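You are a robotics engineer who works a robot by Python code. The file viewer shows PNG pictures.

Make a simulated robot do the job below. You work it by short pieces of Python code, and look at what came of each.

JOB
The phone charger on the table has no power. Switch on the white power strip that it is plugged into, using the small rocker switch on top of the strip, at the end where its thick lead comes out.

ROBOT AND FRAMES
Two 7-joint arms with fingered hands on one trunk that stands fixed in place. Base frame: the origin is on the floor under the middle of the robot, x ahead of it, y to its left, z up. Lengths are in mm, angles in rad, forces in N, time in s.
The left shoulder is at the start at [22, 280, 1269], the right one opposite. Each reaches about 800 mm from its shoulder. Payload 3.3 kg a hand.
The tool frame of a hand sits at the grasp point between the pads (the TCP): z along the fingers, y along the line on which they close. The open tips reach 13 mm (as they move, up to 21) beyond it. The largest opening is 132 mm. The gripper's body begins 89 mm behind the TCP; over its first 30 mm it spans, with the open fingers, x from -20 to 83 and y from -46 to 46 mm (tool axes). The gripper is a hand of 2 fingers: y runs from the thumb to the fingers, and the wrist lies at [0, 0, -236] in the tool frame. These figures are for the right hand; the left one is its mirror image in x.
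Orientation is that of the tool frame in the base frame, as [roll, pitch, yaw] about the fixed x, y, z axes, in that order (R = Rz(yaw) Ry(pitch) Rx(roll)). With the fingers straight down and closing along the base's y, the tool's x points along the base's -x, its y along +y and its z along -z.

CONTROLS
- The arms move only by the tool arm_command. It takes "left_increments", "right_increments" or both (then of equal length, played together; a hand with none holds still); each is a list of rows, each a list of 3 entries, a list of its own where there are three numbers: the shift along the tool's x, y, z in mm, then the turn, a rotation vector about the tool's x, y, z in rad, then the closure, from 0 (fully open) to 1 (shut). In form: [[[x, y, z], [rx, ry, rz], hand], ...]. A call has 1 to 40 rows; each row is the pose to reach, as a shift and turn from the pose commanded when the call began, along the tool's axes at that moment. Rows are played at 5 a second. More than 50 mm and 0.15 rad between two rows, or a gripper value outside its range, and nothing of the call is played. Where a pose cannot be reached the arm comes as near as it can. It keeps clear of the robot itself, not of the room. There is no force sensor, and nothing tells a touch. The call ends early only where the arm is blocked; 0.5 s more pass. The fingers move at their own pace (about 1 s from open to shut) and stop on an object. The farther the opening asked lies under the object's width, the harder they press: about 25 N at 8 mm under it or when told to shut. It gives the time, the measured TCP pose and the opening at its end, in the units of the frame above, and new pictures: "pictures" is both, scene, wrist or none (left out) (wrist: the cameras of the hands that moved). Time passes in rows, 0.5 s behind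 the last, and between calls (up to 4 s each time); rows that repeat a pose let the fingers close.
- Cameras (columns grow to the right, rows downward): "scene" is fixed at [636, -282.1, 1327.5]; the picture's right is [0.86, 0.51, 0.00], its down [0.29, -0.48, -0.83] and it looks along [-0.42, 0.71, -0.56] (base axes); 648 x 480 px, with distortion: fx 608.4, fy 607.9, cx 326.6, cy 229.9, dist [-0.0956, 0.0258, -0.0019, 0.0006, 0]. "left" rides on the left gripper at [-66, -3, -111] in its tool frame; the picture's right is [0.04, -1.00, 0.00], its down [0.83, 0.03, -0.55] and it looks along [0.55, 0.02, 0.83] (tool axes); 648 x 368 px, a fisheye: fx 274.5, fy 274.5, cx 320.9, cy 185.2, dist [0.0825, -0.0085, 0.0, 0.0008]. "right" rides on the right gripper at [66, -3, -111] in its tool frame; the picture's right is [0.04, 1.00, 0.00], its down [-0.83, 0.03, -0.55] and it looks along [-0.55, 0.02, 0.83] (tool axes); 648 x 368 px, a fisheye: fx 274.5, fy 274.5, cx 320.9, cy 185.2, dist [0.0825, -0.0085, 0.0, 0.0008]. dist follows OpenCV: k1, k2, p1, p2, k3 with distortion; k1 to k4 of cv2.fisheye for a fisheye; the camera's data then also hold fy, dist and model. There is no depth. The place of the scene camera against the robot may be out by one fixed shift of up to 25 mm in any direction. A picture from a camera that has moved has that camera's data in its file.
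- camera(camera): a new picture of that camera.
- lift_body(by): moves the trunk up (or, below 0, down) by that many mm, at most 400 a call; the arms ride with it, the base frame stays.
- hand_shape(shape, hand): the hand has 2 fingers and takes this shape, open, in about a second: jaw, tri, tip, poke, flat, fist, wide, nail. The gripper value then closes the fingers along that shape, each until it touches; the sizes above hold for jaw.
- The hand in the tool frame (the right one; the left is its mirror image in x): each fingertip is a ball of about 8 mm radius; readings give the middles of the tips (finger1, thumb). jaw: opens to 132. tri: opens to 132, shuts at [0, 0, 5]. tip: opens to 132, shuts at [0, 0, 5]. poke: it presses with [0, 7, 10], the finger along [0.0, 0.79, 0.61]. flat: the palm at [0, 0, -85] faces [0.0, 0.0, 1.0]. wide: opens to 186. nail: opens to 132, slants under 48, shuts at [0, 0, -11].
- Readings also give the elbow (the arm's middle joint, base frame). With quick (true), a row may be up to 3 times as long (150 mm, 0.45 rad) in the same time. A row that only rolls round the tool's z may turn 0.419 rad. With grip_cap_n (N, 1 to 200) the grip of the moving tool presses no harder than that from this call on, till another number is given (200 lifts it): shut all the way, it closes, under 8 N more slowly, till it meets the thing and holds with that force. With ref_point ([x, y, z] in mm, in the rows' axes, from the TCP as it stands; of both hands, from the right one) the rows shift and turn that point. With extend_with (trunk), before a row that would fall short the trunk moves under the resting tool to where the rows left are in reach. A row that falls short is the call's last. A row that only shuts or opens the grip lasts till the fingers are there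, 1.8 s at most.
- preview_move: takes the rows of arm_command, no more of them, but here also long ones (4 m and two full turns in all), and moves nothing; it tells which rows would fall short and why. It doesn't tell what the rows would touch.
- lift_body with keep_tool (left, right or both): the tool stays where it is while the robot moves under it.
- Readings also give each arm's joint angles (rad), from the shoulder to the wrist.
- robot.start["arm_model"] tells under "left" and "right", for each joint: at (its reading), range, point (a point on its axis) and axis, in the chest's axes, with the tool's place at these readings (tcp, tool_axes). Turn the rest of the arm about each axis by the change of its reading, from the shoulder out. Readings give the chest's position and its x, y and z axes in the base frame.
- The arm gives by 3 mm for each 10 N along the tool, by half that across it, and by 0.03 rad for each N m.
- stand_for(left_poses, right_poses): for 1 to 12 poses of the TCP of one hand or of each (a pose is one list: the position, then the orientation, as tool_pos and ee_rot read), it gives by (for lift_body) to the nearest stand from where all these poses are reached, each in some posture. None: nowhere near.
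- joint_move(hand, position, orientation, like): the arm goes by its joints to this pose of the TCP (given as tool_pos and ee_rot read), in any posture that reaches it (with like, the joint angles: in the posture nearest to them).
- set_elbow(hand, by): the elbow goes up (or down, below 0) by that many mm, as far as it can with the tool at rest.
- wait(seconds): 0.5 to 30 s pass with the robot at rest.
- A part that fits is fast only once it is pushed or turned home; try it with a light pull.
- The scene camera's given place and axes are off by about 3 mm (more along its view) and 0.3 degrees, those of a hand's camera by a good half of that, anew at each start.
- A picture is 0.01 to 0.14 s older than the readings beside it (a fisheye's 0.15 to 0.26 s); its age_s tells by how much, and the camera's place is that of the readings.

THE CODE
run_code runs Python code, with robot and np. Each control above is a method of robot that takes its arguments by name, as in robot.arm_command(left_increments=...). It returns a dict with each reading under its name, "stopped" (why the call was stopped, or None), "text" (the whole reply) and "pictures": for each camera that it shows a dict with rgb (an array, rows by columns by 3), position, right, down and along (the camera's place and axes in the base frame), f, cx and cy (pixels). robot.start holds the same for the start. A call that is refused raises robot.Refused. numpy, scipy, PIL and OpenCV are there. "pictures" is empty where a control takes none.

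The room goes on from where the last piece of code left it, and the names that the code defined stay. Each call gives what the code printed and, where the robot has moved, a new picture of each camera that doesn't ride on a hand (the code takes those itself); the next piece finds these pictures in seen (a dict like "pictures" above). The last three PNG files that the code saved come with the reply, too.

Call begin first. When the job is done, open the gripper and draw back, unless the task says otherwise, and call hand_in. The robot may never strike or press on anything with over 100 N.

Request:
begin()

```text
The code runs in /workdir/runs/start0.
clock: 0.0
left_tool_pos: [426.4, 371.4, 1078.7]
left_ee_rot: [-3.141, -0.002, -3.141]
left_grip_width: 132.0
left_shape: jaw
left_fingertips: [[0.2, 73.7, 5.6], [-0.1, -75.3, 5.9]]
left_joint angles: [2.087, -0.297, 1.943, 1.515, 1.388, 0.49, -1.175]
left_elbow: [276.4, 220.7, 1395.7]
right_tool_pos: [283.3, 25.5, 1048.9]
right_ee_rot: [-3.14, -0.001, -3.141]
right_grip_width: 131.8
right_shape: jaw
right_fingertips: [[0.3, 73.7, 5.4], [0.2, -74.1, 5.3]]
right_joint angles: [1.997, -0.25, -1.646, 1.62, -1.368, 0.391, 1.895]
right_elbow: [274.9, -179.1, 1379.4]
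trunk travel left (down, up): [-550.0, 211.0]
chest position: [7.3, 0.8, 1268.5]
chest axes: [[0.9999, -0.0002, -0.0144], [0.0002, 1.0, -0.0013], [0.0144, 0.0013, 0.9999]]
at 0 s; pictures: scene
```

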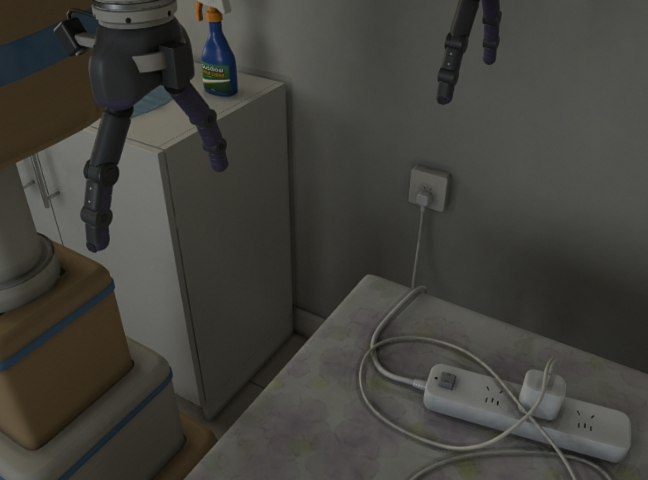

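```python
from PIL import Image
import cv2
print(robot.start.keys())
P={}
for c in ['scene','left','right']:
    r=robot.camera(camera=c)
    p=r['pictures'][c]; P[c]=p
    print(c,{k:v for k,v in p.items() if k!='rgb'})
Image.fromarray(P['left']['rgb']).save('l.png');Image.fromarray(P['right']['rgb']).save('r.png')
Image.fromarray(P['scene']['rgb']).crop((340,300,648,480)).resize((1232,720),Image.BICUBIC).save('s.png')
print(robot.start['arm_model'])
```

```text
dict_keys(['stopped', 'text', 'clock', 'left_tool_pos', 'left_ee_rot', 'left_grip_width', 'left_shape', 'left_fingertips', 'left_joint angles', 'left_elbow', 'right_tool_pos', 'right_ee_rot', 'right_grip_width', 'right_shape', 'right_fingertips', 'right_joint angles', 'right_elbow', 'trunk travel left (down, up)', 'chest position', 'chest axes', 'pictures', 'arm_model'])
scene {'position': array([ 636. , -282.1, 1327.5]), 'right': array([0.8592, 0.5116, 0.    ]), 'down': array([ 0.2875, -0.4829, -0.8271]), 'along': array([-0.4232,  0.7107, -0.562 ]), 'f': 608.4, 'cx': 326.6, 'cy': 229.9, 'fy': 607.9, 'dist': array([-0.0956,  0.0258, -0.0019,  0.0006,  0.    ]), 'model': 'radial', 'age_s': 0.052}
left {'position': array([ 493.9,  370.8, 1190.1]), 'right': array([-0.0404, -0.9991,  0.0011]), 'down': array([-0.8313,  0.0343,  0.5548]), 'along': array([-0.5544,  0.0216, -0.8319]), 'f': 274.5, 'cx': 320.9, 'cy': 185.2, 'fy': 274.5, 'dist': array([ 0.0825, -0.0085,  0.    ,  0.0008]), 'model': 'fisheye', 'age_s': 0.233}
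right {'position': array([ 217.2,   23.8, 1158.7]), 'right': array([-3.970e-02,  9.992e-01, -4.000e-04]), 'down': array([0.8331, 0.0333, 0.5522]), 'along': array([ 0.5518,  0.0216, -0.8337]), 'f': 274.5, 'cx': 320.9, 'cy': 185.2, 'fy': 274.5, 'dist': array([ 0.0825, -0.0085,  0.    ,  0.0008]), 'model': 'fisheye', 'age_s': 0.181}
{'left': {'at': [2.08672, -0.29583, 1.94203, 1.51547, 1.38684, 0.49114, -1.17513], 'range': [[-1.15192, 2.96706], [-0.40143, 2.56563], [-2.56563, 2.56563], [0.03491, 2.51327], [-1.46608, 1.46608], [-2.00713, 2.00713], [-3.00197, 3.00197]], 'point': [[15.1, 212.5, 1.2], [15.1, 278.6, 1.3], [87.6, 253.1, 42.8], [268.6, 218.8, 134.5], [382.8, 382.2, 118.0], [414.6, 369.4, 56.1], [415.5, 369.5, 1.1]], 'axis': [[0.0, -1.0, -0.0013], [-0.4967, -0.0011, 0.8679], [-0.8302, 0.2922, -0.4747], [-0.371, 0.346, 0.8618], [-0.8059, 0.3411, -0.4839], [0.3857, 0.9226, 0.008], [-0.016, -0.0019, 0.9999]], 'slides': [False, False, False, False, False, False, False], 'tcp': [418.4, 369.9, -180.2], 'tool_axes': [[-0.9999, 0.0004, -0.016], [0.0003, 1.0, 0.0019], [0.016, 0.0019, -0.9999]]}, 'right': {'at': [1.99753, -0.24906, -1.6455, 1.62054, -1.36816, 0.39043, 1.89455], 'range': [[-1.15192, 2.96706], [-0.40143, 2.56563], [-2.56563, 2.56563], [0.03491, 2.51327], [-1.46608, 1.46608], [-2.00713, 2.00713], [-3.00197, 3.00197]], 'point': [[15.1, -215.8, 0.7], [15.1, -281.8, 0.6], [92.0, -260.3, 35.9], [266.1, -182.8, 113.7], [244.1, 14.2, 87.4], [270.7, 22.9, 22.4], [271.7, 23.0, -32.6]], 'axis': [[0.0, -1.0, -0.0013], [0.4173, 0.0012, -0.9087], [0.8807, 0.246, 0.4048], [-0.4329, 0.0711, 0.8986], [0.8701, 0.2937, 0.3959], [-0.3181, 0.9481, -0.0042], [0.017, 0.0012, -0.9999]], 'slides': [False, False, False, False, False, False, False], 'tcp': [274.7, 23.2, -213.9], 'tool_axes':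 [[-0.9999, 0.0001, -0.017], [0.0001, 1.0, 0.0012], [0.017, 0.0012, -0.9999]]}}
at 0 s; pictures: l.png, r.png, s.png
```

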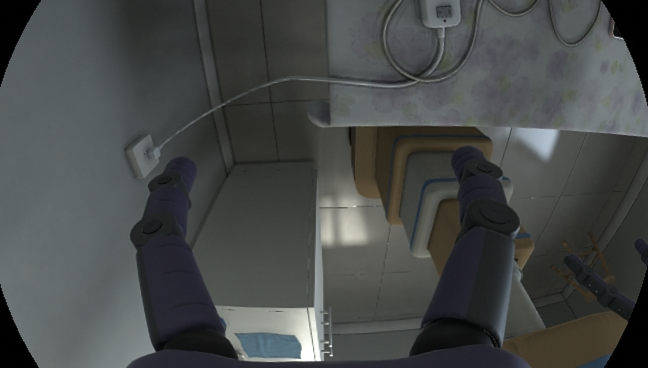

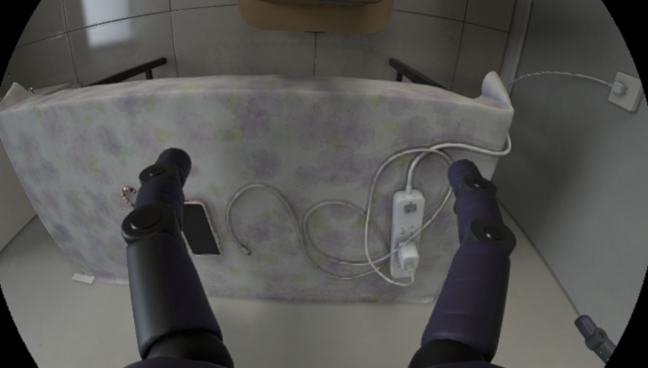

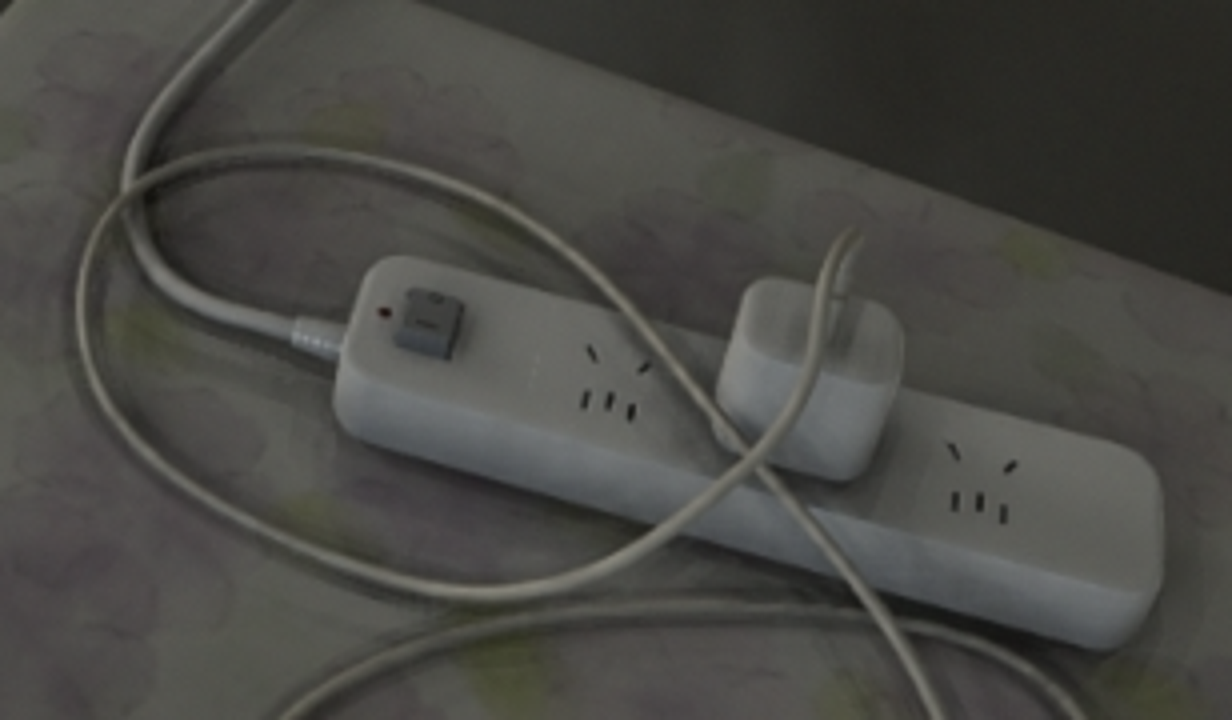

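```python
from scipy.spatial.transform import Rotation as Rot
def K(p): return np.array([[p['f'],0,p['cx']],[0,p['fy'],p['cy']],[0,0,1.]])
def ray(p,uv):
    a=np.array(uv,float).reshape(1,1,2)
    if p['model']=='fisheye': n=cv2.fisheye.undistortPoints(a,K(p),np.array(p['dist'],float))
    else: n=cv2.undistortPoints(a,K(p),np.array(p['dist'],float))
    n=n.ravel(); d=n[0]*p['right']+n[1]*p['down']+p['along']
    return np.array(p['position'],float),d/np.linalg.norm(d)
def proj(p,X):
    X=np.atleast_2d(np.array(X,float))-p['position']
    c=np.stack([X@p['right'],X@p['down'],X@p['along']],1).reshape(-1,1,3)
    if p['model']=='fisheye': uv,_=cv2.fisheye.projectPoints(c,np.zeros(3),np.zeros(3),K(p),np.array(p['dist'],float))
    else: uv,_=cv2.projectPoints(c,np.zeros(3),np.zeros(3),K(p),np.array(p['dist'],float))
    return uv.reshape(-1,2)
def tri(obs):
    A=np.zeros((3,3));b=np.zeros(3);rs=[ray(p,uv) for p,uv in obs]
    for o,d in rs:
        M=np.eye(3)-np.outer(d,d);A+=M;b+=M@o
    X=np.linalg.solve(A,b)
    return X,[float(np.linalg.norm(np.cross(X-o,d))) for o,d in rs]
def onz(p,uv,z):
    o,d=ray(p,uv); return o+d*(z-o[2])/d[2]
print(tri([(P['scene'],(448,379)),(P['left'],(443,11)),(P['right'],(410,208))]))
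print(tri([(P['left'],(443,11)),(P['right'],(410,208))]))
def zoom(p,c,w,s,name,gain=1.0):
    x0=int(c[0]-w);y0=int(c[1]-w*0.75)
    im=Image.fromarray(np.clip(p['rgb'].astype(float)*gain,0,255).astype(np.uint8)).crop((x0,y0,x0+2*w,y0+int(1.5*w))).resize((2*w*s,int(1.5*w)*s),Image.BICUBIC)
    im.save(name); print(name,'origin',x0,y0,'scale',s)
zoom(P['scene'],(448,379),32,14,'s.png',1.8)
zoom(P['left'],(443,20),32,14,'l.png',1.5)
zoom(P['right'],(410,215),40,12,'r.png',1.5)
```

```text
(array([509.5565815 , 199.14550476, 787.25856966]), [5.766789144690955, 0.48257556819342406, 6.022795171731497])
(array([510.37547436, 196.30421327, 780.17855345]), [0.24534800641680007, 0.24534800641665264])
s.png origin 416 355 scale 14
l.png origin 411 -4 scale 14
r.png origin 370 185 scale 12
at 0 s; pictures: s.png, l.png, r.png
```

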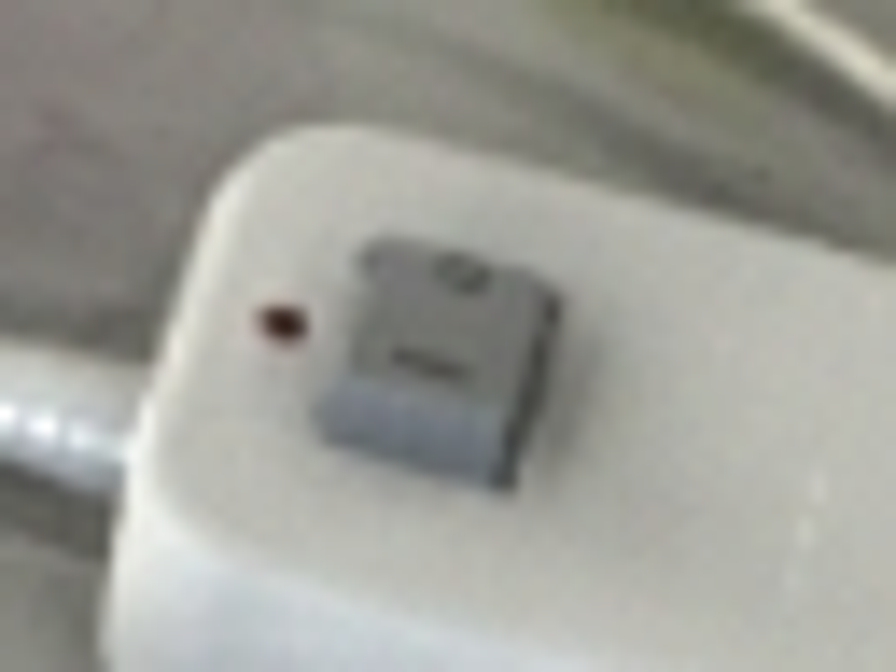

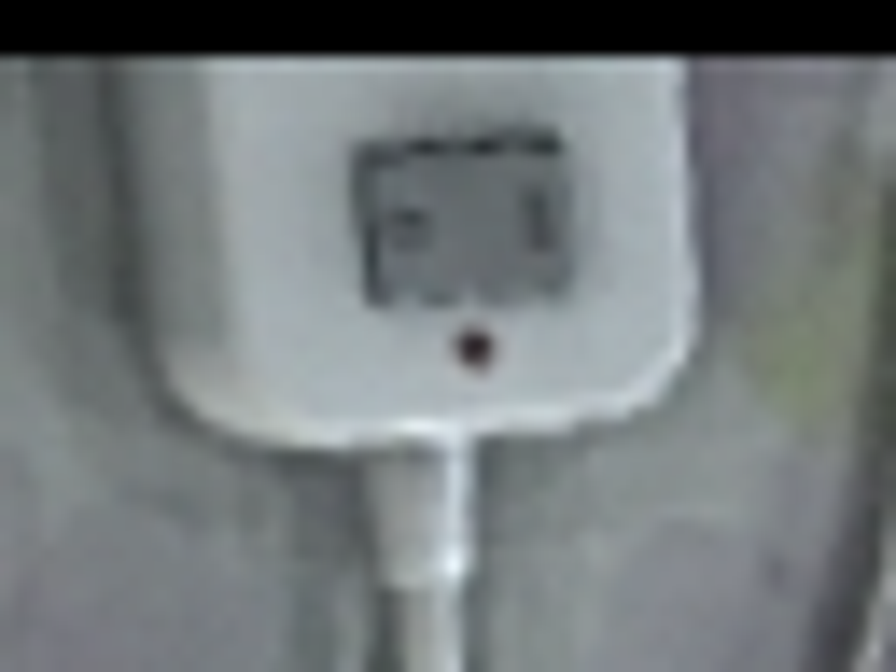

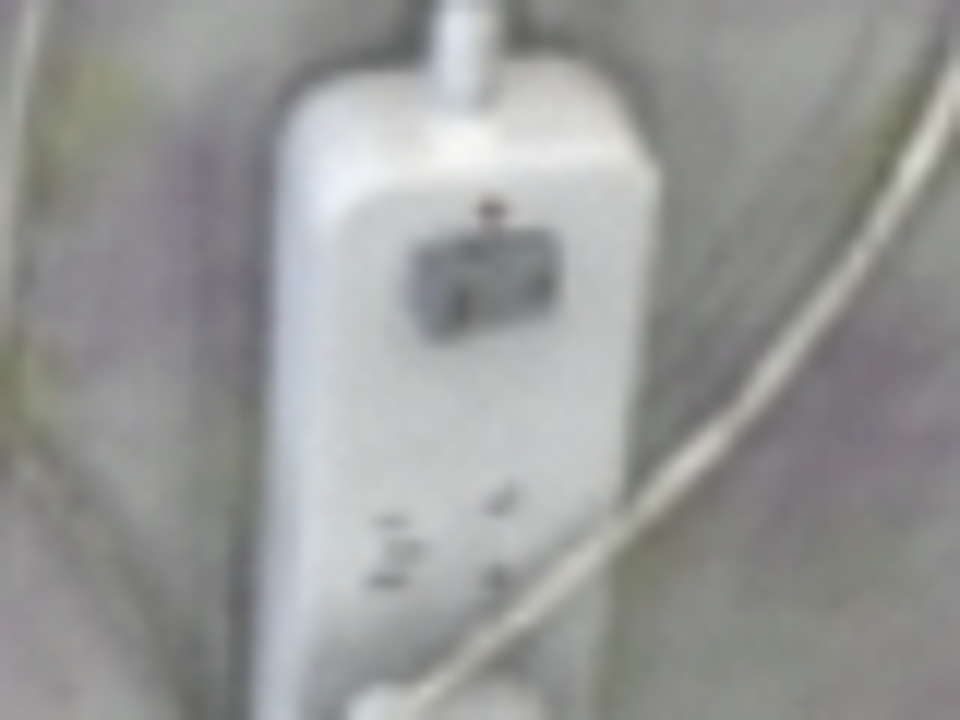

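```python
S={}
def upd(r):
    S.update({k:v for k,v in r.items() if k not in('pictures','text')}); return r
upd(robot.start)
def pose(h='left'):
    return np.array(S[h+'_tool_pos'],float),Rot.from_euler('xyz',S[h+'_ee_rot']).as_matrix()
def rows_to(pos,R=None,h='left',step=25,astep=0.1,grip=0,hold=0,frm=None):
    p0,R0=pose(h) if frm is None else frm
    if R is None:R=R0
    d=R0.T@(np.array(pos,float)-p0); rv=Rot.from_matrix(R0.T@R).as_rotvec()
    n=int(max(1,np.ceil(np.linalg.norm(d)/step),np.ceil(np.linalg.norm(rv)/astep)))
    rows=[[(d*i/n).tolist(),(rv*i/n).tolist(),grip] for i in range(1,n+1)]
    return rows+[rows[-1]]*hold
def go(pos,R=None,h='left',pictures='none',**k):
    r=upd(robot.arm_command(**{h+'_increments':rows_to(pos,R,h,**k)},pictures=pictures))
    print('stopped',r['stopped'],r[h+'_tool_pos'],r[h+'_ee_rot'],r[h+'_fingertips'],'elbow',r[h+'_elbow'])
    return r
r=upd(robot.hand_shape(shape='poke',hand='left')); print(r['text'])
Rd=np.diag([-1.,1,-1])
print(robot.preview_move(left_increments=rows_to([510,200,930],Rd))['text'])
p=robot.camera(camera='left')['pictures']['left'];Image.fromarray(p['rgb']).save('l.png')
```

```text
clock: 1.6
left_tool_pos: [426.2, 371.6, 1079.1]
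left_ee_rot: [-3.139, -0.004, -3.141]
left_grip_width: 0.0
left_shape: poke
left_fingertips: [[0.0, 9.8, -29.1], [-0.1, 2.3, 4.8]]
left_joint angles: [2.087, -0.295, 1.943, 1.513, 1.389, 0.494, -1.175]
left_elbow: [279.5, 224.3, 1399.5]
right_tool_pos: [282.9, 25.7, 1048.7]
right_ee_rot: [-3.14, -0.001, -3.141]
right_grip_width: 131.8
right_shape: jaw
right_fingertips: [[0.3, 73.7, 5.4], [0.2, -74.1, 5.3]]
right_joint angles: [1.997, -0.251, -1.646, 1.62, -1.368, 0.391, 1.894]
right_elbow: [274.9, -179.1, 1379.4]
trunk travel left (down, up): [-550.0, 211.0]
chest position: [7.3, 0.8, 1268.5]
chest axes: [[0.9999, 0.0, -0.0144], [0.0, 1.0, -0.0013], [0.0144, 0.0013, 0.9999]]
left hand would fall short: row 7, 8, 9, 10 (row 7: the arm would meet the robot's body; short by 6.0 mm and 0.0 rad; another posture of the arm reaches the last pose; with extend_with the robot looks for a place from which the rows are in reach)
left fingertips at the last pose, as now bent (base frame): [[509.0, 210.0, 960.0], [510.0, 202.0, 926.0]]
at 2 s; pictures: scene, l.png
```

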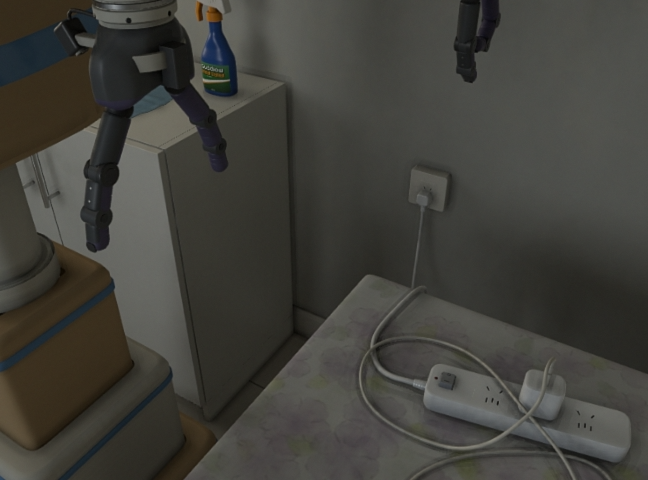

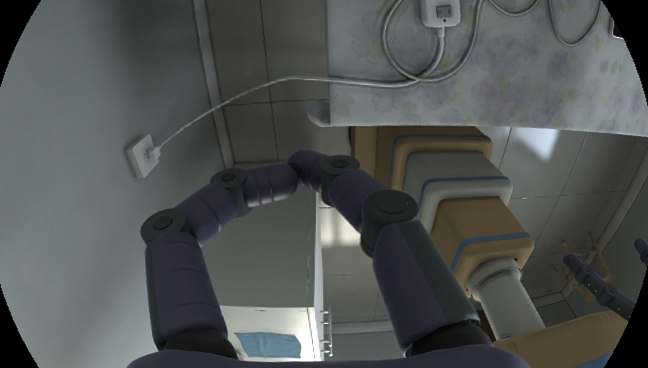

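```python
rows=rows_to([300,-130,1050],None,'right')
print(robot.preview_move(right_increments=rows)['text'])
r=go([300,-130,1050],h='right')
print(robot.preview_move(left_increments=rows_to([510,200,930],Rd))['text'])
print(robot.preview_move(left_increments=rows_to([510,190,790],Rd))['text'])
```

```text
every row is in reach
right fingertips at the last pose, as now bent (base frame): [[298.0, -57.0, 1046.0], [298.0, -205.0, 1046.0]]
stopped None [299.3, -131.4, 1049.3] [-3.14, -0.001, -3.141] [[0.3, 73.7, 5.4], [0.2, -74.1, 5.3]] elbow [272.9, -329.3, 1409.4]
left hand would fall short: row 7, 8, 9, 10 (row 7: the arm would meet the robot's body; short by 3.0 mm and 0.0 rad; another posture of the arm reaches the last pose; with extend_with the robot looks for a place from which the rows are in reach)
left fingertips at the last pose, as now bent (base frame): [[509.0, 212.0, 964.0], [509.0, 201.0, 926.0]]
left hand would fall short: row 15 (row 15: joint 3 at its end (1 is at the shoulder); short by 7.0 mm and 0.0 rad; another posture of the arm reaches the last pose; with extend_with the robot looks for a place from which the rows are in reach)
left fingertips at the last pose, as now bent (base frame): [[510.0, 202.0, 824.0], [510.0, 191.0, 786.0]]
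at 4 s; pictures: scene
```

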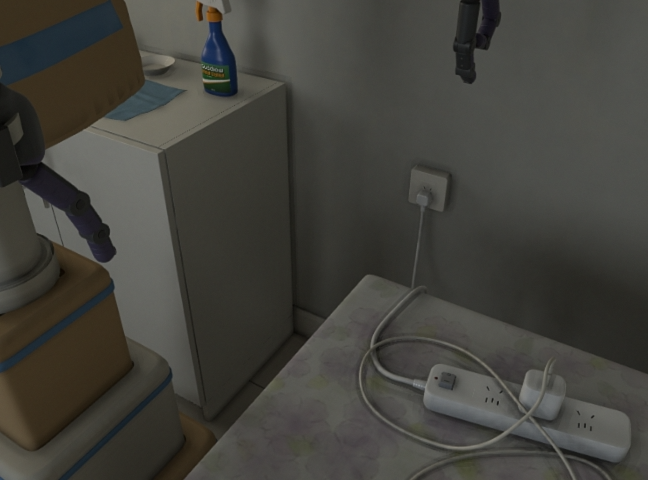

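```python
from scipy.optimize import least_squares
M=robot.start['arm_model']['left']
def fk(q,dz=0):
    R=np.eye(3);t=np.zeros(3);pts=[]
    for i in range(7):
        a=np.array(M['axis'][i]);a=a/np.linalg.norm(a);c=np.array(M['point'][i])
        pts.append(R@c+t)
        Ri=Rot.from_rotvec(a*(q[i]-M['at'][i])).as_matrix()
        t=R@(c-Ri@c)+t;R=R@Ri
    C=np.array(S['chest axes']).T;c0=np.array(S['chest position'])+[0,0,dz]
    return C@(R@np.array(M['tcp'])+t)+c0, C@R@np.array(M['tool_axes']).T,[C@p+c0 for p in pts]
print(fk(S['left_joint angles'])[:2])
lo,hi=np.array(M['range']).T
def iks(pos,R,n=60,dz=0):
    out=[];rng=np.random.default_rng(0)
    for k in range(n):
        q0=lo+(hi-lo)*rng.uniform(.1,.9,7)
        def f(q):
            p,Rr,_=fk(q,dz);return np.r_[(p-pos)/100,Rot.from_matrix(Rr@R.T).as_rotvec()]
        s=least_squares(f,q0,bounds=(lo,hi),max_nfev=60)
        if s.cost<1e-6: out.append((np.minimum(s.x-lo,hi-s.x).min(),s.x,fk(s.x,dz)[2][3]))
    return sorted(out,key=lambda a:-a[0])
for z in (930,790):
    print(z)
    for m,q,e in iks(np.array([510,190,z]),Rd,30)[:14]: print(round(m,2),q.round(2),e.round())
```

```text
(array([ 423.93400571,  370.80022875, 1082.06687477]), array([[-1.00003278e+00,  1.06576272e-03,  1.57857286e-03],
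       [ 1.13161508e-03,  1.00000126e+00,  3.72494700e-04],
       [-1.57890618e-03,  3.69142512e-04, -1.00003512e+00]]))
930
0.2 [ 1.64 -0.   -2.1   0.67 -1.27  0.45 -2.41] [ 314.  254. 1271.]
0.19 [ 1.75  0.   -2.38  0.88 -0.99  0.62 -2.14] [ 314.  261. 1296.]
0.15 [ 1.76 -0.   -2.42  0.91 -0.94  0.64 -2.1 ] [ 313.  260. 1300.]
0.07 [ 1.58 -0.33  1.95  0.51  1.39  0.33 -0.21] [ 307.  210. 1259.]
0.06 [ 0.84 -0.12 -0.19  1.11  0.17 -1.95  1.63] [ 255.  239. 1095.]
0.06 [ 0.85 -0.11 -0.23  1.1   0.27 -1.95  1.56] [ 256.  240. 1096.]
0.06 [ 0.85 -0.16  0.01  1.09 -0.32 -1.95  1.99] [ 255.  233. 1097.]
0.06 [ 0.86 -0.11 -0.27  1.09  0.36 -1.95  1.5 ] [ 257.  241. 1097.]
0.05 [ 1.57 -0.05 -1.9   0.45 -1.41  0.29 -2.62] [ 312.  239. 1256.]
0.05 [ 1.57 -0.05 -1.9   0.44 -1.42  0.29 -2.63] [ 312.  238. 1255.]
0.05 [ 0.89 -0.19  0.16  1.02 -0.67 -1.96  2.24] [ 261.  230. 1106.]
0.04 [ 1.01 -0.17  0.32  0.77 -1.16 -1.96  2.67] [ 280.  239. 1135.]
0.04 [ 0.91 -0.19  0.21  0.98 -0.79 -1.97  2.34] [ 265.  231. 1111.]
0.03 [ 1.42 -0.32  0.58  0.09  1.44 -0.94  0.37] [ 305.  204. 1246.]
790
0.34 [ 0.92 -0.06 -0.19  0.45 -0.5  -1.33  2.22] [ 269.  255. 1112.]
0.32 [ 0.87 -0.08 -0.15  0.54 -0.35 -1.39  2.08] [ 261.  251. 1100.]
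0.31 [ 0.86 -0.09 -0.15  0.56 -0.31 -1.4   2.04] [ 259.  249. 1098.]
0.31 [ 0.86 -0.09 -0.15  0.56 -0.3  -1.4   2.03] [ 259.  249. 1098.]
0.27 [ 0.83 -0.14 -0.12  0.61  0.01 -1.43  1.74] [ 252.  237. 1091.]
0.24 [ 0.83 -0.16 -0.11  0.59  0.17 -1.42  1.6 ] [ 252.  230. 1093.]
0.24 [ 1.02 -0.06 -0.28  0.27 -0.61 -1.2   2.35] [ 283.  255. 1137.]
0.23 [ 1.02 -0.06 -0.28  0.27 -0.61 -1.2   2.35] [ 283.  255. 1137.]
0.1 [ 1.09 -0.07 -0.33  0.13 -0.61 -1.12  2.36] [ 290.  249. 1154.]
0.07 [ 1.1  -0.08 -0.33  0.11 -0.6  -1.1   2.35] [ 291.  248. 1157.]
0.01 [ 1.11 -0.24  0.17  0.04  0.57 -1.07  1.19] [ 289.  217. 1165.]
0.0 [ 1.13 -0.09 -0.33  0.04 -0.56 -1.07  2.31] [ 294.  243. 1165.]
at 4 s; pictures: none, as the robot has not moved
```

```python
print('wall outlet',tri([(P['scene'],(428,188)),(P['left'],(142,156)),(P['right'],(625,92))]))
print('charger top',tri([(P['scene'],(544,383)),(P['right'],(409,260))]))
print('table corner',tri([(P['scene'],(368,275)),(P['left'],(330,126))]))
Rt=Rot.from_euler('x',-0.2).as_matrix()@Rot.from_euler('y',-0.3).as_matrix()@Rd
print(Rt.round(2),Rot.from_matrix(Rt).as_euler('xyz'))
for z in (960,780):
    print(z)
    for m,q,e in iks(np.array([510,190,z]),Rt,30)[:10]: print(round(m,2),q.round(2),e.round())
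for tgt in ([510,200,930],[510,190,780]):
    print(robot.preview_move(left_increments=rows_to(tgt,Rt))['text'])
```

```text
wall outlet (array([235.42716091, 825.53831717, 646.17515201]), [6.130571139702399, 1.202658234814596, 5.746306335924946])
charger top (array([610.584966  , 213.45757818, 821.86717253]), [6.552758864430866, 6.552758864430822])
table corner (array([324.96527794, 361.99586635, 761.51671131]), [0.5615148046355052, 0.5615148046355041])
[[-0.96  0.    0.3 ]
 [-0.06  0.98 -0.19]
 [-0.29 -0.2  -0.94]] [-2.9325067   0.2938397  -3.08021422]
960
0.44 [ 1.68  0.5  -1.85  1.51 -1.02 -0.05 -2.1 ] [ 291.  396. 1288.]
0.33 [ 1.89  0.41 -2.23  1.56 -0.73  0.09 -1.92] [ 291.  376. 1335.]
0.32 [ 1.58  0.52 -1.67  1.48 -1.14 -0.12 -2.17] [ 290.  399. 1267.]
0.2 [ 1.47  0.52 -1.46  1.44 -1.27 -0.22 -2.24] [ 289.  398. 1242.]
0.13 [ 1.98  0.34 -2.43  1.58 -0.55  0.14 -1.82] [ 290.  358. 1358.]
0.13 [ 1.41  0.51 -1.35  1.42 -1.33 -0.28 -2.28] [ 288.  397. 1229.]
0.11 [ 0.61 -0.14 -0.06  1.61  0.22 -1.9   1.52] [ 208.  237. 1046.]
0.08 [ 0.66 -0.31  0.34  1.57 -0.64 -1.92  2.01] [ 213.  200. 1061.]
0.08 [ 1.37  0.5  -1.27  1.41 -1.38 -0.32 -2.31] [ 287.  395. 1220.]
0.08 [ 0.66 -0.32  0.36  1.57 -0.68 -1.93  2.03] [ 214.  198. 1062.]
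780
0.62 [ 1.28  0.35 -1.95  1.09 -0.66 -0.12 -2.36] [ 289.  356. 1173.]
0.51 [ 1.19  0.38 -1.74  1.07 -0.75 -0.19 -2.5 ] [ 281.  361. 1157.]
0.48 [ 0.55  0.08 -0.14  1.06 -0.78 -1.14  2.48] [ 196.  299. 1033.]
0.47 [ 0.54  0.07 -0.11  1.06 -0.76 -1.15  2.44] [ 194.  296. 1032.]
0.41 [ 0.5   0.01 -0.03  1.1  -0.63 -1.22  2.26] [ 185.  281. 1025.]
0.31 [ 1.06  0.39 -1.45  1.03 -0.86 -0.33 -2.69] [ 268.  363. 1133.]
0.21 [ 0.45 -0.2   0.12  1.18  0.07 -1.31  1.47] [ 171.  226. 1022.]
0.15 [ 0.96  0.37 -1.2   1.   -0.92 -0.46 -2.85] [ 257.  361. 1114.]
0.03 [ 0.57 -0.37  0.33  1.08  0.7  -1.19  0.73] [ 192.  183. 1050.]
0.02 [ 0.72  0.26 -0.58  0.98 -0.97 -0.83  2.99] [ 226.  339. 1067.]
left hand would fall short: row 7, 8, 9, 10 (row 7: the arm would meet the robot's body; short by 24.0 mm and 0.035 rad; another posture of the arm reaches the last pose; with extend_with the robot looks for a place from which the rows are in reach)
left fingertips at the last pose, as now bent (base frame): [[500.0, 218.0, 960.0], [511.0, 200.0, 926.0]]
left hand would fall short: row 13, 14, 15 (row 13: the arm would meet the robot's body; short by 4.0 mm and 0.0 rad; another posture of the arm reaches the last pose; with extend_with the robot looks for a place from which the rows are in reach)
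left fingertips at the last pose, as now bent (base frame): [[500.0, 208.0, 810.0], [511.0, 190.0, 776.0]]
at 4 s; pictures: scene
```

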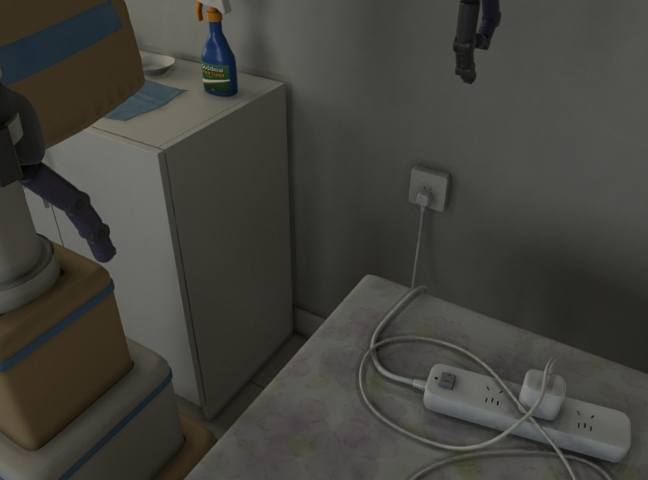

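```python
e=Rot.from_matrix(Rt).as_euler('xyz').tolist()
try:
    r=upd(robot.joint_move(hand='left',position=[520,240,1020],orientation=e,like=[1.75,0.5,-1.9,1.5,-1.0,0.0,-2.1]))
    print(r['text'])
except robot.Refused as ex: print('refused',ex)
p=robot.camera(camera='left')['pictures']['left'];Image.fromarray(p['rgb']).save('l.png')
```

```text
refused it found no way there; nothing moved
at 4 s; pictures: scene, l.png
```

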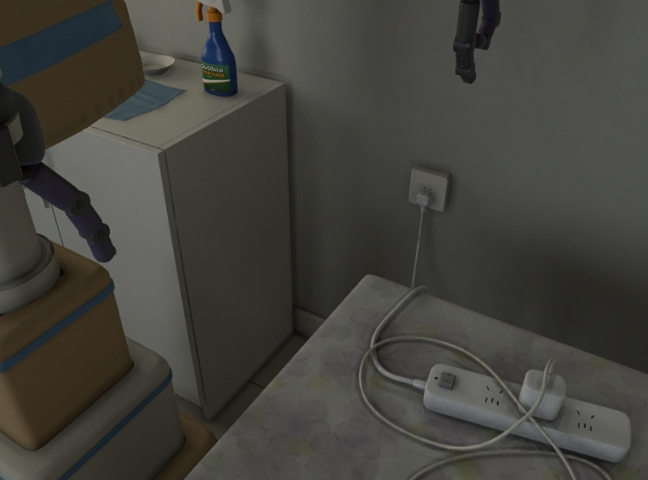

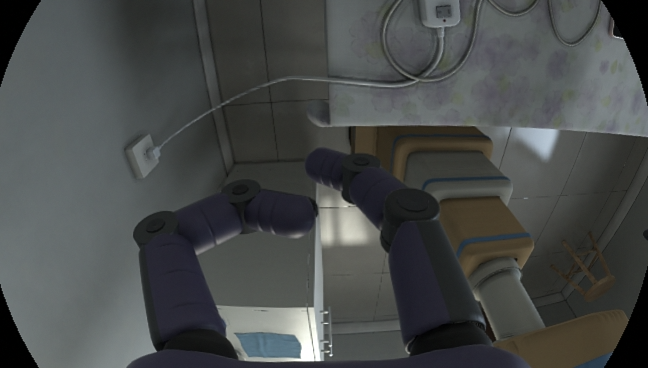

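```python
for uv in [(320,302),(420,302),(200,294)]: print('far edge',onz(P['right'],uv,750).round())
def best(pos,R,dz,q0):
    mid=(lo+hi)/2
    def f(q):
        p,Rr,_=fk(q,dz)
        m=np.minimum(q-lo,hi-q)
        return np.r_[(p-pos)/10,10*Rot.from_matrix(Rr@R.T).as_rotvec(),0.15*np.exp(-m/0.2)]
    s=least_squares(f,q0,bounds=(lo,hi),max_nfev=100)
    return np.linalg.norm(s.fun[:6]),np.minimum(s.x-lo,hi-s.x).min(),s.x,fk(s.x,dz)[2][3]
q0=np.array(S['left_joint angles'])
for dz in (0,-100,-200):
  for rx in (0.2,0,-0.2,-0.4):
    for ry in (0,-0.3):
        R=Rot.from_euler('x',rx).as_matrix()@Rot.from_euler('y',ry).as_matrix()@Rd
        e_,m,q,el=best(np.array([510,190,785]),R,dz,q0)
        print(dz,rx,ry,round(e_,2),round(m,2),q.round(2),el.round())
```

```text
far edge [860.  47. 750.]
far edge [868. 327. 750.]
far edge [ 861. -285.  750.]
0 0.2 0 0.38 0.0 [ 1.23 -0.26  2.57  0.25  0.46  0.95 -0.76] [ 282.  219. 1148.]
0 0.2 -0.3 1.75 0.0 [ 1.41 -0.4   2.57  0.76  0.36  0.53 -0.88] [ 289.  180. 1198.]
0 0 0 0.26 0.0 [ 1.27 -0.17  2.57  0.3   0.7   0.76 -0.68] [ 291.  245. 1157.]
0 0 -0.3 0.75 0.0 [ 1.5  -0.4   2.57  1.06  0.47  0.13 -0.93] [ 294.  180. 1223.]
0 -0.2 0 0.44 0.0 [ 1.27 -0.08  2.57  0.31  0.87  0.57 -0.67] [ 293.  273. 1157.]
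0 -0.2 -0.3 0.01 0.02 [ 1.47 -0.39  2.44  1.12  0.65 -0.1  -0.87] [ 296.  187. 1216.]
0 -0.4 0 0.9 0.0 [ 1.24  0.01  2.57  0.3   0.98  0.38 -0.68] [ 289.  299. 1149.]
0 -0.4 -0.3 0.0 0.13 [ 1.38 -0.27  2.31  0.99  0.89 -0.26 -0.83] [ 300.  222. 1192.]
-100 0.2 0 0.0 0.12 [ 1.46 -0.28  2.31  0.28  1.1   0.88 -0.25] [ 304.  220. 1114.]
-100 0.2 -0.3 2.78 0.0 [ 1.7  -0.4   2.57  0.95  0.65  0.61 -0.84] [ 298.  180. 1178.]
-100 0 0 0.01 0.16 [ 1.48 -0.24  2.08  0.34  1.27  0.46 -0.2 ] [ 309.  235. 1124.]
-100 0 -0.3 1.63 0.0 [ 1.79 -0.4   2.57  1.26  0.7   0.2  -0.98] [ 296.  180. 1202.]
-100 -0.2 0 0.0 0.19 [ 1.55 -0.21  2.26  0.61  1.21  0.35 -0.5 ] [ 311.  240. 1141.]
-100 -0.2 -0.3 0.2 0.0 [ 1.81 -0.4   2.57  1.41  0.73 -0.02 -1.02] [ 295.  180. 1207.]
-100 -0.4 0 0.02 0.18 [ 1.48 -0.02  2.39  0.42  1.29  0.33 -0.51] [ 311.  293. 1117.]
-100 -0.4 -0.3 0.01 0.07 [ 1.71 -0.33  2.4   1.35  1.   -0.18 -1.  ] [ 305.  203. 1183.]
-200 0.2 0 0.02 0.08 [ 1.69 -0.31  2.27  0.37  1.39  0.86 -0.1 ] [ 307.  212. 1081.]
-200 0.2 -0.3 3.0 0.0 [ 1.94 -0.4   2.57  1.01  0.86  0.74 -0.76] [ 288.  180. 1142.]
-200 0 0 0.01 0.03 [ 1.84 -0.37  2.33  0.84  1.22  0.61 -0.49] [ 298.  194. 1120.]
-200 0 -0.3 1.87 0.0 [ 2.05 -0.4   2.57  1.36  0.86  0.35 -0.97] [ 279.  180. 1170.]
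-200 -0.2 0 0.0 0.14 [ 1.84 -0.26  2.37  0.88  1.27  0.49 -0.59] [ 305.  224. 1122.]
-200 -0.2 -0.3 0.45 0.0 [ 2.08 -0.4   2.57  1.53  0.87  0.13 -1.04] [ 275.  180. 1178.]
-200 -0.4 0 0.01 0.11 [ 1.8  -0.11  2.43  0.81  1.36  0.41 -0.63] [ 312.  265. 1110.]
-200 -0.4 -0.3 0.01 0.05 [ 1.99 -0.35  2.44  1.52  1.09 -0.03 -1.04] [ 288.  197. 1161.]
at 4 s; pictures: none, as the robot has not moved
```

```python
def sim(qa,qb):
    T=[fk(qa+(qb-qa)*s) for s in np.linspace(0,1,41)]
    X=np.array([t[0] for t in T]);E=np.array([t[2][3] for t in T]);W=np.array([t[2][5] for t in T])
    d=X[-1]-X[0];u=np.clip((X-X[0])@d/max(d@d,1e-6),0,1)
    dev=np.linalg.norm(X-X[0]-u[:,None]*d,axis=1).max()
    print('from',X[0].round(),'to',X[-1].round(),'dev',round(dev),'sink',round(min(X[0,2],X[-1,2])-X[:,2].min()),'box',X.min(0).round(),X.max(0).round(),'elbow',E.min(0).round(),E.max(0).round())
qG=np.array([1.8,0.55,-1.9,1.5,-1.1,0.0,-2.1])
sim(q0,qG)
qA=np.array([1.5,0.55,1.7,0.4,0.3,0.0,-1.2])
qB=np.array([1.5,0.75,-1.7,0.4,-0.3,0.0,-2.1])
sim(q0,qA);sim(qA,qB);sim(qB,qG)
for a,b in [(0.2,0.7),(0.3,0.8),(0.3,1.0)]:
  for j1 in (1.3,1.45):
    qA=np.array([j1,a,1.6,0.35,0.0,0.0,-1.2])
    qB=np.array([j1,b,-1.6,0.35,-0.0,0.0,-2.1])
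    print(j1,a,b);sim(q0,qA);sim(qA,qB);sim(qB,qG)
```

```text
from [ 424.  371. 1082.] to [520. 242. 993.] dev 844 sink 0 box [ 95. -73. 993.] [ 557.  733. 1866.] elbow [ 278.  221. 1316.] [ 289.  409. 1406.]
from [ 424.  371. 1082.] to [ 561.  828. 1110.] dev 45 sink 22 box [ 424.  371. 1060.] [ 561.  828. 1110.] elbow [ 255.  221. 1246.] [ 304.  456. 1399.]
from [ 561.  828. 1110.] to [ 686.  662. 1099.] dev 314 sink 0 box [ 546.  626. 1099.] [ 732.  869. 1417.] elbow [ 252.  451. 1246.] [ 260.  462. 1278.]
from [ 686.  662. 1099.] to [520. 242. 993.] dev 98 sink 0 box [520. 242. 993.] [ 710.  662. 1099.] elbow [ 254.  409. 1246.] [ 281.  457. 1316.]
1.3 0.2 0.7
from [ 424.  371. 1082.] to [ 718.  605. 1062.] dev 76 sink 2 box [ 424.  371. 1060.] [ 718.  636. 1082.] elbow [ 278.  221. 1190.] [ 314.  365. 1399.]
from [ 718.  605. 1062.] to [ 699.  646. 1068.] dev 181 sink 0 box [ 699.  596. 1062.] [ 750.  646. 1243.] elbow [ 254.  365. 1190.] [ 291.  445. 1223.]
from [ 699.  646. 1068.] to [520. 242. 993.] dev 118 sink 0 box [520. 240. 993.] [ 730.  646. 1068.] elbow [ 254.  409. 1201.] [ 281.  445. 1316.]
1.45 0.2 0.7
from [ 424.  371. 1082.] to [ 741.  605. 1169.] dev 84 sink 6 box [ 424.  371. 1076.] [ 741.  635. 1169.] elbow [ 278.  221. 1231.] [ 312.  365. 1399.]
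from [ 741.  605. 1169.] to [ 722.  645. 1171.] dev 181 sink 0 box [ 722.  595. 1169.] [ 752.  646. 1350.] elbow [ 262.  365. 1231.] [ 300.  445. 1262.]
from [ 722.  645. 1171.] to [520. 242. 993.] dev 126 sink 0 box [520. 240. 993.] [ 751.  645. 1171.] elbow [ 262.  409. 1236.] [ 281.  445. 1316.]
1.3 0.3 0.8
from [ 424.  371. 1082.] to [ 684.  676. 1072.] dev 54 sink 14 box [ 424.  371. 1058.] [ 684.  688. 1082.] elbow [ 278.  221. 1193.] [ 313.  393. 1399.]
from [ 684.  676. 1072.] to [ 661.  714. 1079.] dev 181 sink 0 box [ 661.  666. 1072.] [ 716.  714. 1253.] elbow [ 237.  393. 1193.] [ 282.  469. 1227.]
from [ 661.  714. 1079.] to [520. 242. 993.] dev 125 sink 0 box [520. 242. 993.] [ 714.  714. 1079.] elbow [ 237.  409. 1206.] [ 281.  469. 1316.]
1.45 0.3 0.8
from [ 424.  371. 1082.] to [ 705.  676. 1173.] dev 67 sink 7 box [ 424.  371. 1075.] [ 705.  688. 1173.] elbow [ 278.  221. 1232.] [ 310.  393. 1399.]
from [ 705.  676. 1173.] to [ 682.  714. 1177.] dev 181 sink 0 box [ 682.  666. 1173.] [ 717.  714. 1355.] elbow [ 244.  393. 1232.] [ 290.  469. 1264.]
from [ 682.  714. 1177.] to [520. 242. 993.] dev 134 sink 0 box [520. 242. 993.] [ 734.  714. 1177.] elbow [ 244.  409. 1239.] [ 281.  469. 1316.]
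1.3 0.3 1.0
from [ 424.  371. 1082.] to [ 684.  676. 1072.] dev 54 sink 14 box [ 424.  371. 1058.] [ 684.  688. 1082.] elbow [ 278.  221. 1193.] [ 313.  393. 1399.]
from [ 684.  676. 1072.] to [ 565.  838. 1107.] dev 180 sink 0 box [ 565.  676. 1072.] [ 684.  838. 1265.] elbow [ 197.  393. 1193.] [ 282.  509. 1232.]
from [ 565.  838. 1107.] to [520. 242. 993.] dev 144 sink 0 box [520. 242. 993.] [ 684.  838. 1107.] elbow [ 197.  409. 1218.] [ 281.  509. 1316.]
1.45 0.3 1.0
from [ 424.  371. 1082.] to [ 705.  676. 1173.] dev 67 sink 7 box [ 424.  371. 1075.] [ 705.  688. 1173.] elbow [ 278.  221. 1232.] [ 310.  393. 1399.]
from [ 705.  676. 1173.] to [ 583.  838. 1190.] dev 180 sink 0 box [ 583.  676. 1173.] [ 705.  838. 1361.] elbow [ 202.  393. 1232.] [ 290.  509. 1266.]
from [ 583.  838. 1190.] to [520. 242. 993.] dev 153 sink 0 box [520. 242. 993.] [ 702.  838. 1190.] elbow [ 202.  409. 1244.] [ 281.  509. 1316.]
at 4 s; pictures: none, as the robot has not moved
```

```python
e_,m,qC,el=best(np.array([510,230,950]),Rt,0,np.array([0.6,0.05,-0.15,1.4,-0.6,-1.6,2.1]));print(e_,m,qC.round(2),el.round())
qA=np.array([1.3,0.0,1.7,0.4,0.55,-0.1,-0.6])
qA2=np.array([1.15,0.05,0.9,0.4,0.45,-0.55,0.4])
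qB=np.array([1.0,0.15,0.1,0.55,0.0,-0.95,1.3])
W=[q0,qA,qA2,qB,qC]
for a,b in zip(W[:-1],W[1:]): sim(a,b)
for q in W: print(fk(q)[1][:,2].round(2))
```

```text
0.002784539072305565 0.11326135917425284 [ 0.59 -0.11  0.03  1.61  0.26 -1.89  1.38] [ 206.  250. 1042.]
from [ 424.  371. 1082.] to [678. 417. 893.] dev 83 sink 0 box [424. 371. 893.] [ 678.  476. 1082.] elbow [ 278.  221. 1184.] [ 315.  308. 1399.]
from [678. 417. 893.] to [683. 439. 904.] dev 8 sink 0 box [678. 417. 893.] [687. 444. 909.] elbow [ 293.  308. 1163.] [ 302.  316. 1184.]
from [683. 439. 904.] to [673. 398. 904.] dev 25 sink 0 box [673. 398. 904.] [695. 442. 925.] elbow [ 279.  316. 1134.] [ 293.  326. 1163.]
from [673. 398. 904.] to [510. 230. 950.] dev 12 sink 0 box [510. 230. 904.] [673. 398. 950.] elbow [ 206.  250. 1042.] [ 279.  326. 1134.]
[ 0.  0. -1.]
[ 0.64  0.17 -0.75]
[ 0.65  0.13 -0.75]
[ 0.55  0.1  -0.83]
[ 0.3  -0.19 -0.94]
at 4 s; pictures: none, as the robot has not moved
```

```python
def jm(q):
    p,R,_=fk(q)
    U,_,Vt=np.linalg.svd(R);R=U@Vt
    r=upd(robot.joint_move(hand='left',position=p.tolist(),orientation=Rot.from_matrix(R).as_euler('xyz').tolist(),like=q.tolist()))
    print(r['stopped'],r['left_tool_pos'],r['left_joint angles'],r['left_elbow'],r['chest position'])
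    return r['stopped'] is None and np.abs(np.array(r['left_joint angles'])-q).max()<0.6
up=np.array([0.08,0,0,0,0,0,0])
for q in (qA+up,qA2+up,qB+up):
    try:
        if not jm(q): print('differs');break
    except robot.Refused as ex: print('refused',ex);break
p=robot.camera(camera='left')['pictures']['left'];Image.fromarray(p['rgb']).save('l.png')
```

```text
None [711.0, 418.6, 943.2] [1.386, 0.005, 1.712, 0.387, 0.552, -0.082, -0.606] [306.9, 308.5, 1209.0] [7.1, 1.6, 1268.4]
None [710.7, 440.5, 955.1] [1.218, 0.026, 0.916, 0.464, 0.464, -0.576, 0.367] [301.0, 310.1, 1181.7] [8.4, 1.3, 1266.9]
None [704.3, 399.1, 953.2] [1.086, 0.126, 0.157, 0.552, 0.079, -0.953, 1.189] [290.4, 321.7, 1153.0] [8.3, 1.3, 1266.8]
at 10 s; pictures: scene, l.png
```

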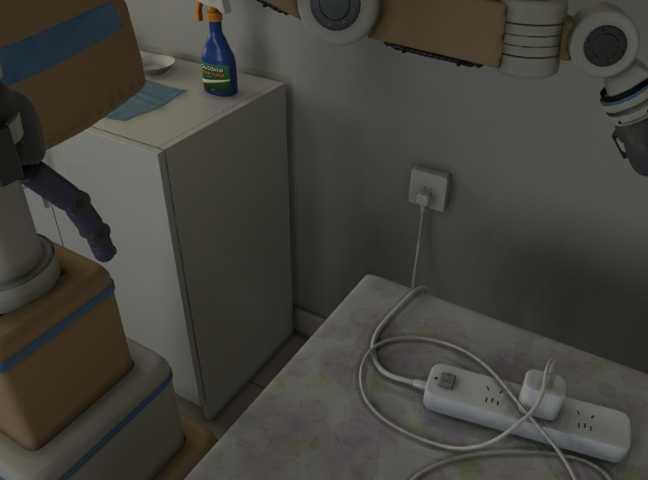

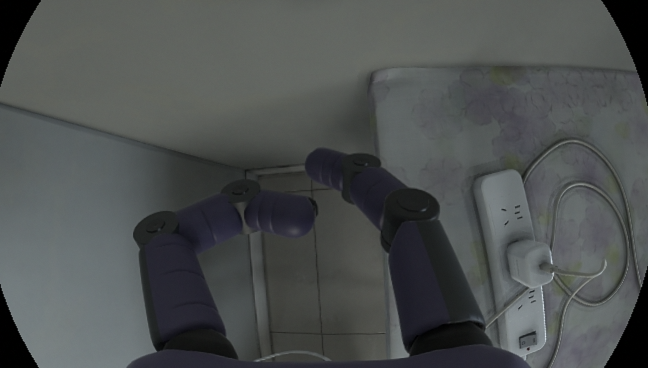

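```python
V=[p]
rows=rows_to([510,230,940],Rt)
pv=robot.preview_move(left_increments=rows);print(pv['text'])
if 'every row' in pv['text']:
    r=go([510,230,940],Rt,hold=2);print(r['left_joint angles'])
    robot.wait(seconds=0.5)
    p=robot.camera(camera='left')['pictures']['left'];V.append(p);Image.fromarray(p['rgb']).resize((1296,736),Image.BICUBIC).save('l.png')
```

```text
every row is in reach
left fingertips at the last pose, as now bent (base frame): [[497.0, 245.0, 970.0], [508.0, 227.0, 937.0]]
stopped None [509.3, 228.5, 945.0] [-2.93, 0.295, -3.076] [[0.9, 10.6, -33.8], [0.9, -0.4, 4.8]] elbow [198.4, 245.3, 1040.3]
[0.567, -0.12, 0.051, 1.634, 0.215, -1.883, 1.412]
at 14 s; pictures: scene, l.png
```

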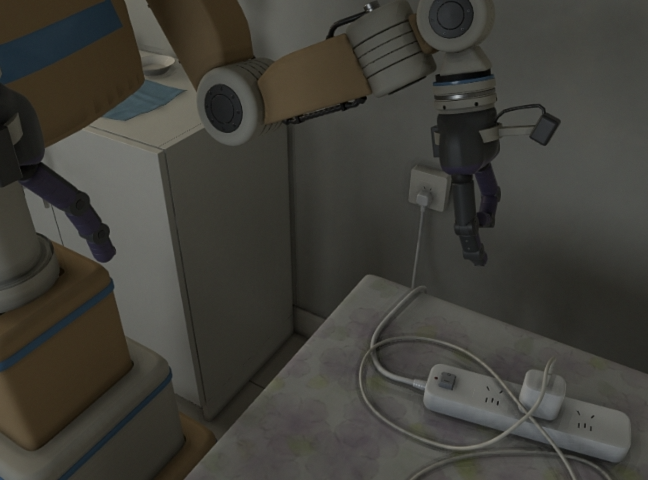

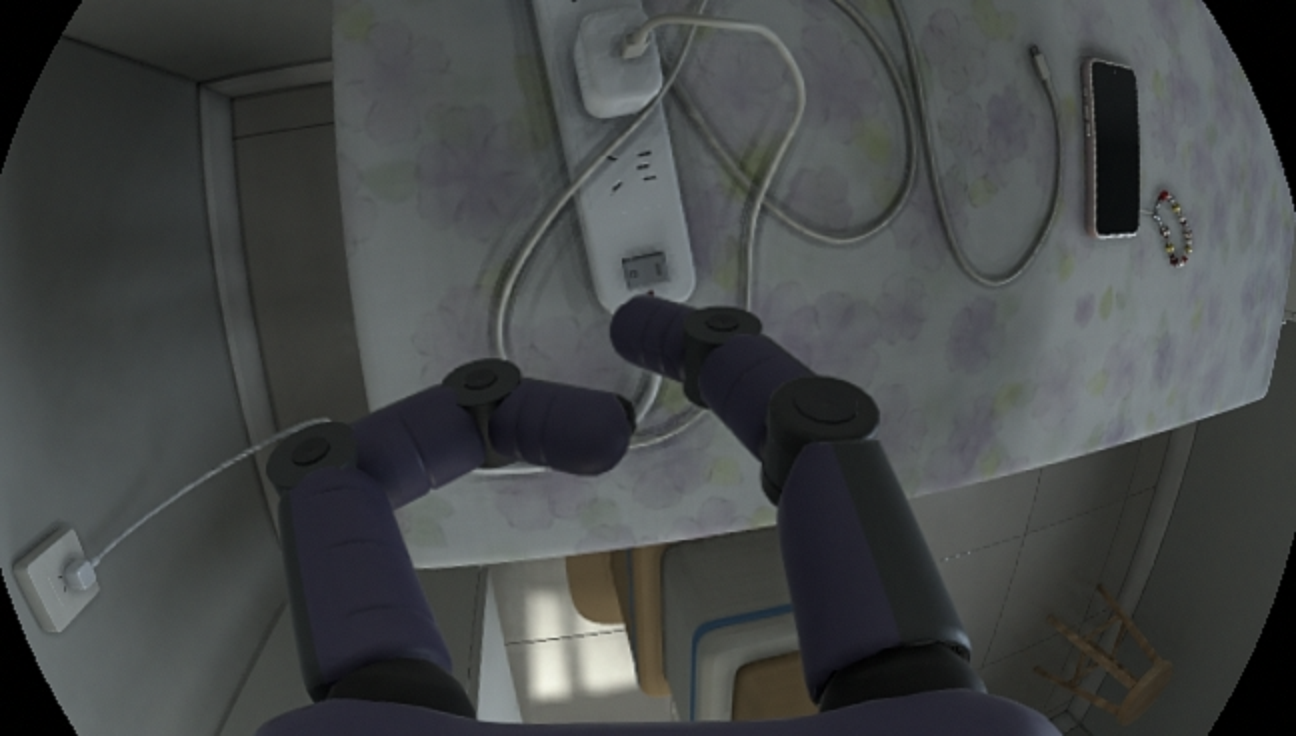

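```python
def shot(c='left'):
    upd(robot.wait(seconds=0.5))
    return robot.camera(camera=c)['pictures'][c]
for tgt in ([480,250,850],[480,150,850],[475,195,825]):
    r=go(tgt,Rt,step=20,hold=2);V.append(shot())
    if r['stopped']:break
tiles=[]
for p in V[1:]:
    c=proj(p,[510,196,780])[0];x0,y0=int(c[0]-32),int(c[1]-24);print(x0,y0)
    tiles.append(np.array(Image.fromarray(np.clip(p['rgb']*1.6,0,255).astype(np.uint8)).crop((x0,y0,x0+64,y0+48)).resize((640,480),Image.BICUBIC)))
Image.fromarray(np.vstack([np.hstack(tiles[:2]),np.hstack(tiles[2:])])).save('t.png')
Image.fromarray(V[-1]['rgb']).resize((1296,736),Image.BICUBIC).save('l.png')
```

```text
stopped None [476.6, 251.2, 845.9] [-2.926, 0.294, -3.075] [[0.9, 10.6, -33.8], [0.9, -0.4, 4.8]] elbow [147.4, 235.7, 1009.9]
stopped None [480.4, 209.5, 848.9] [-2.934, 0.299, -3.081] [[0.9, 10.6, -33.8], [0.9, -0.4, 4.8]] elbow [151.2, 232.4, 1010.3]
stopped None [480.3, 209.5, 849.0] [-2.932, 0.299, -3.081] [[0.9, 10.6, -33.8], [0.9, -0.4, 4.8]] elbow [151.2, 232.4, 1010.3]
289 110
342 78
287 83
287 83
at 19 s; pictures: scene, t.png, l.png
```

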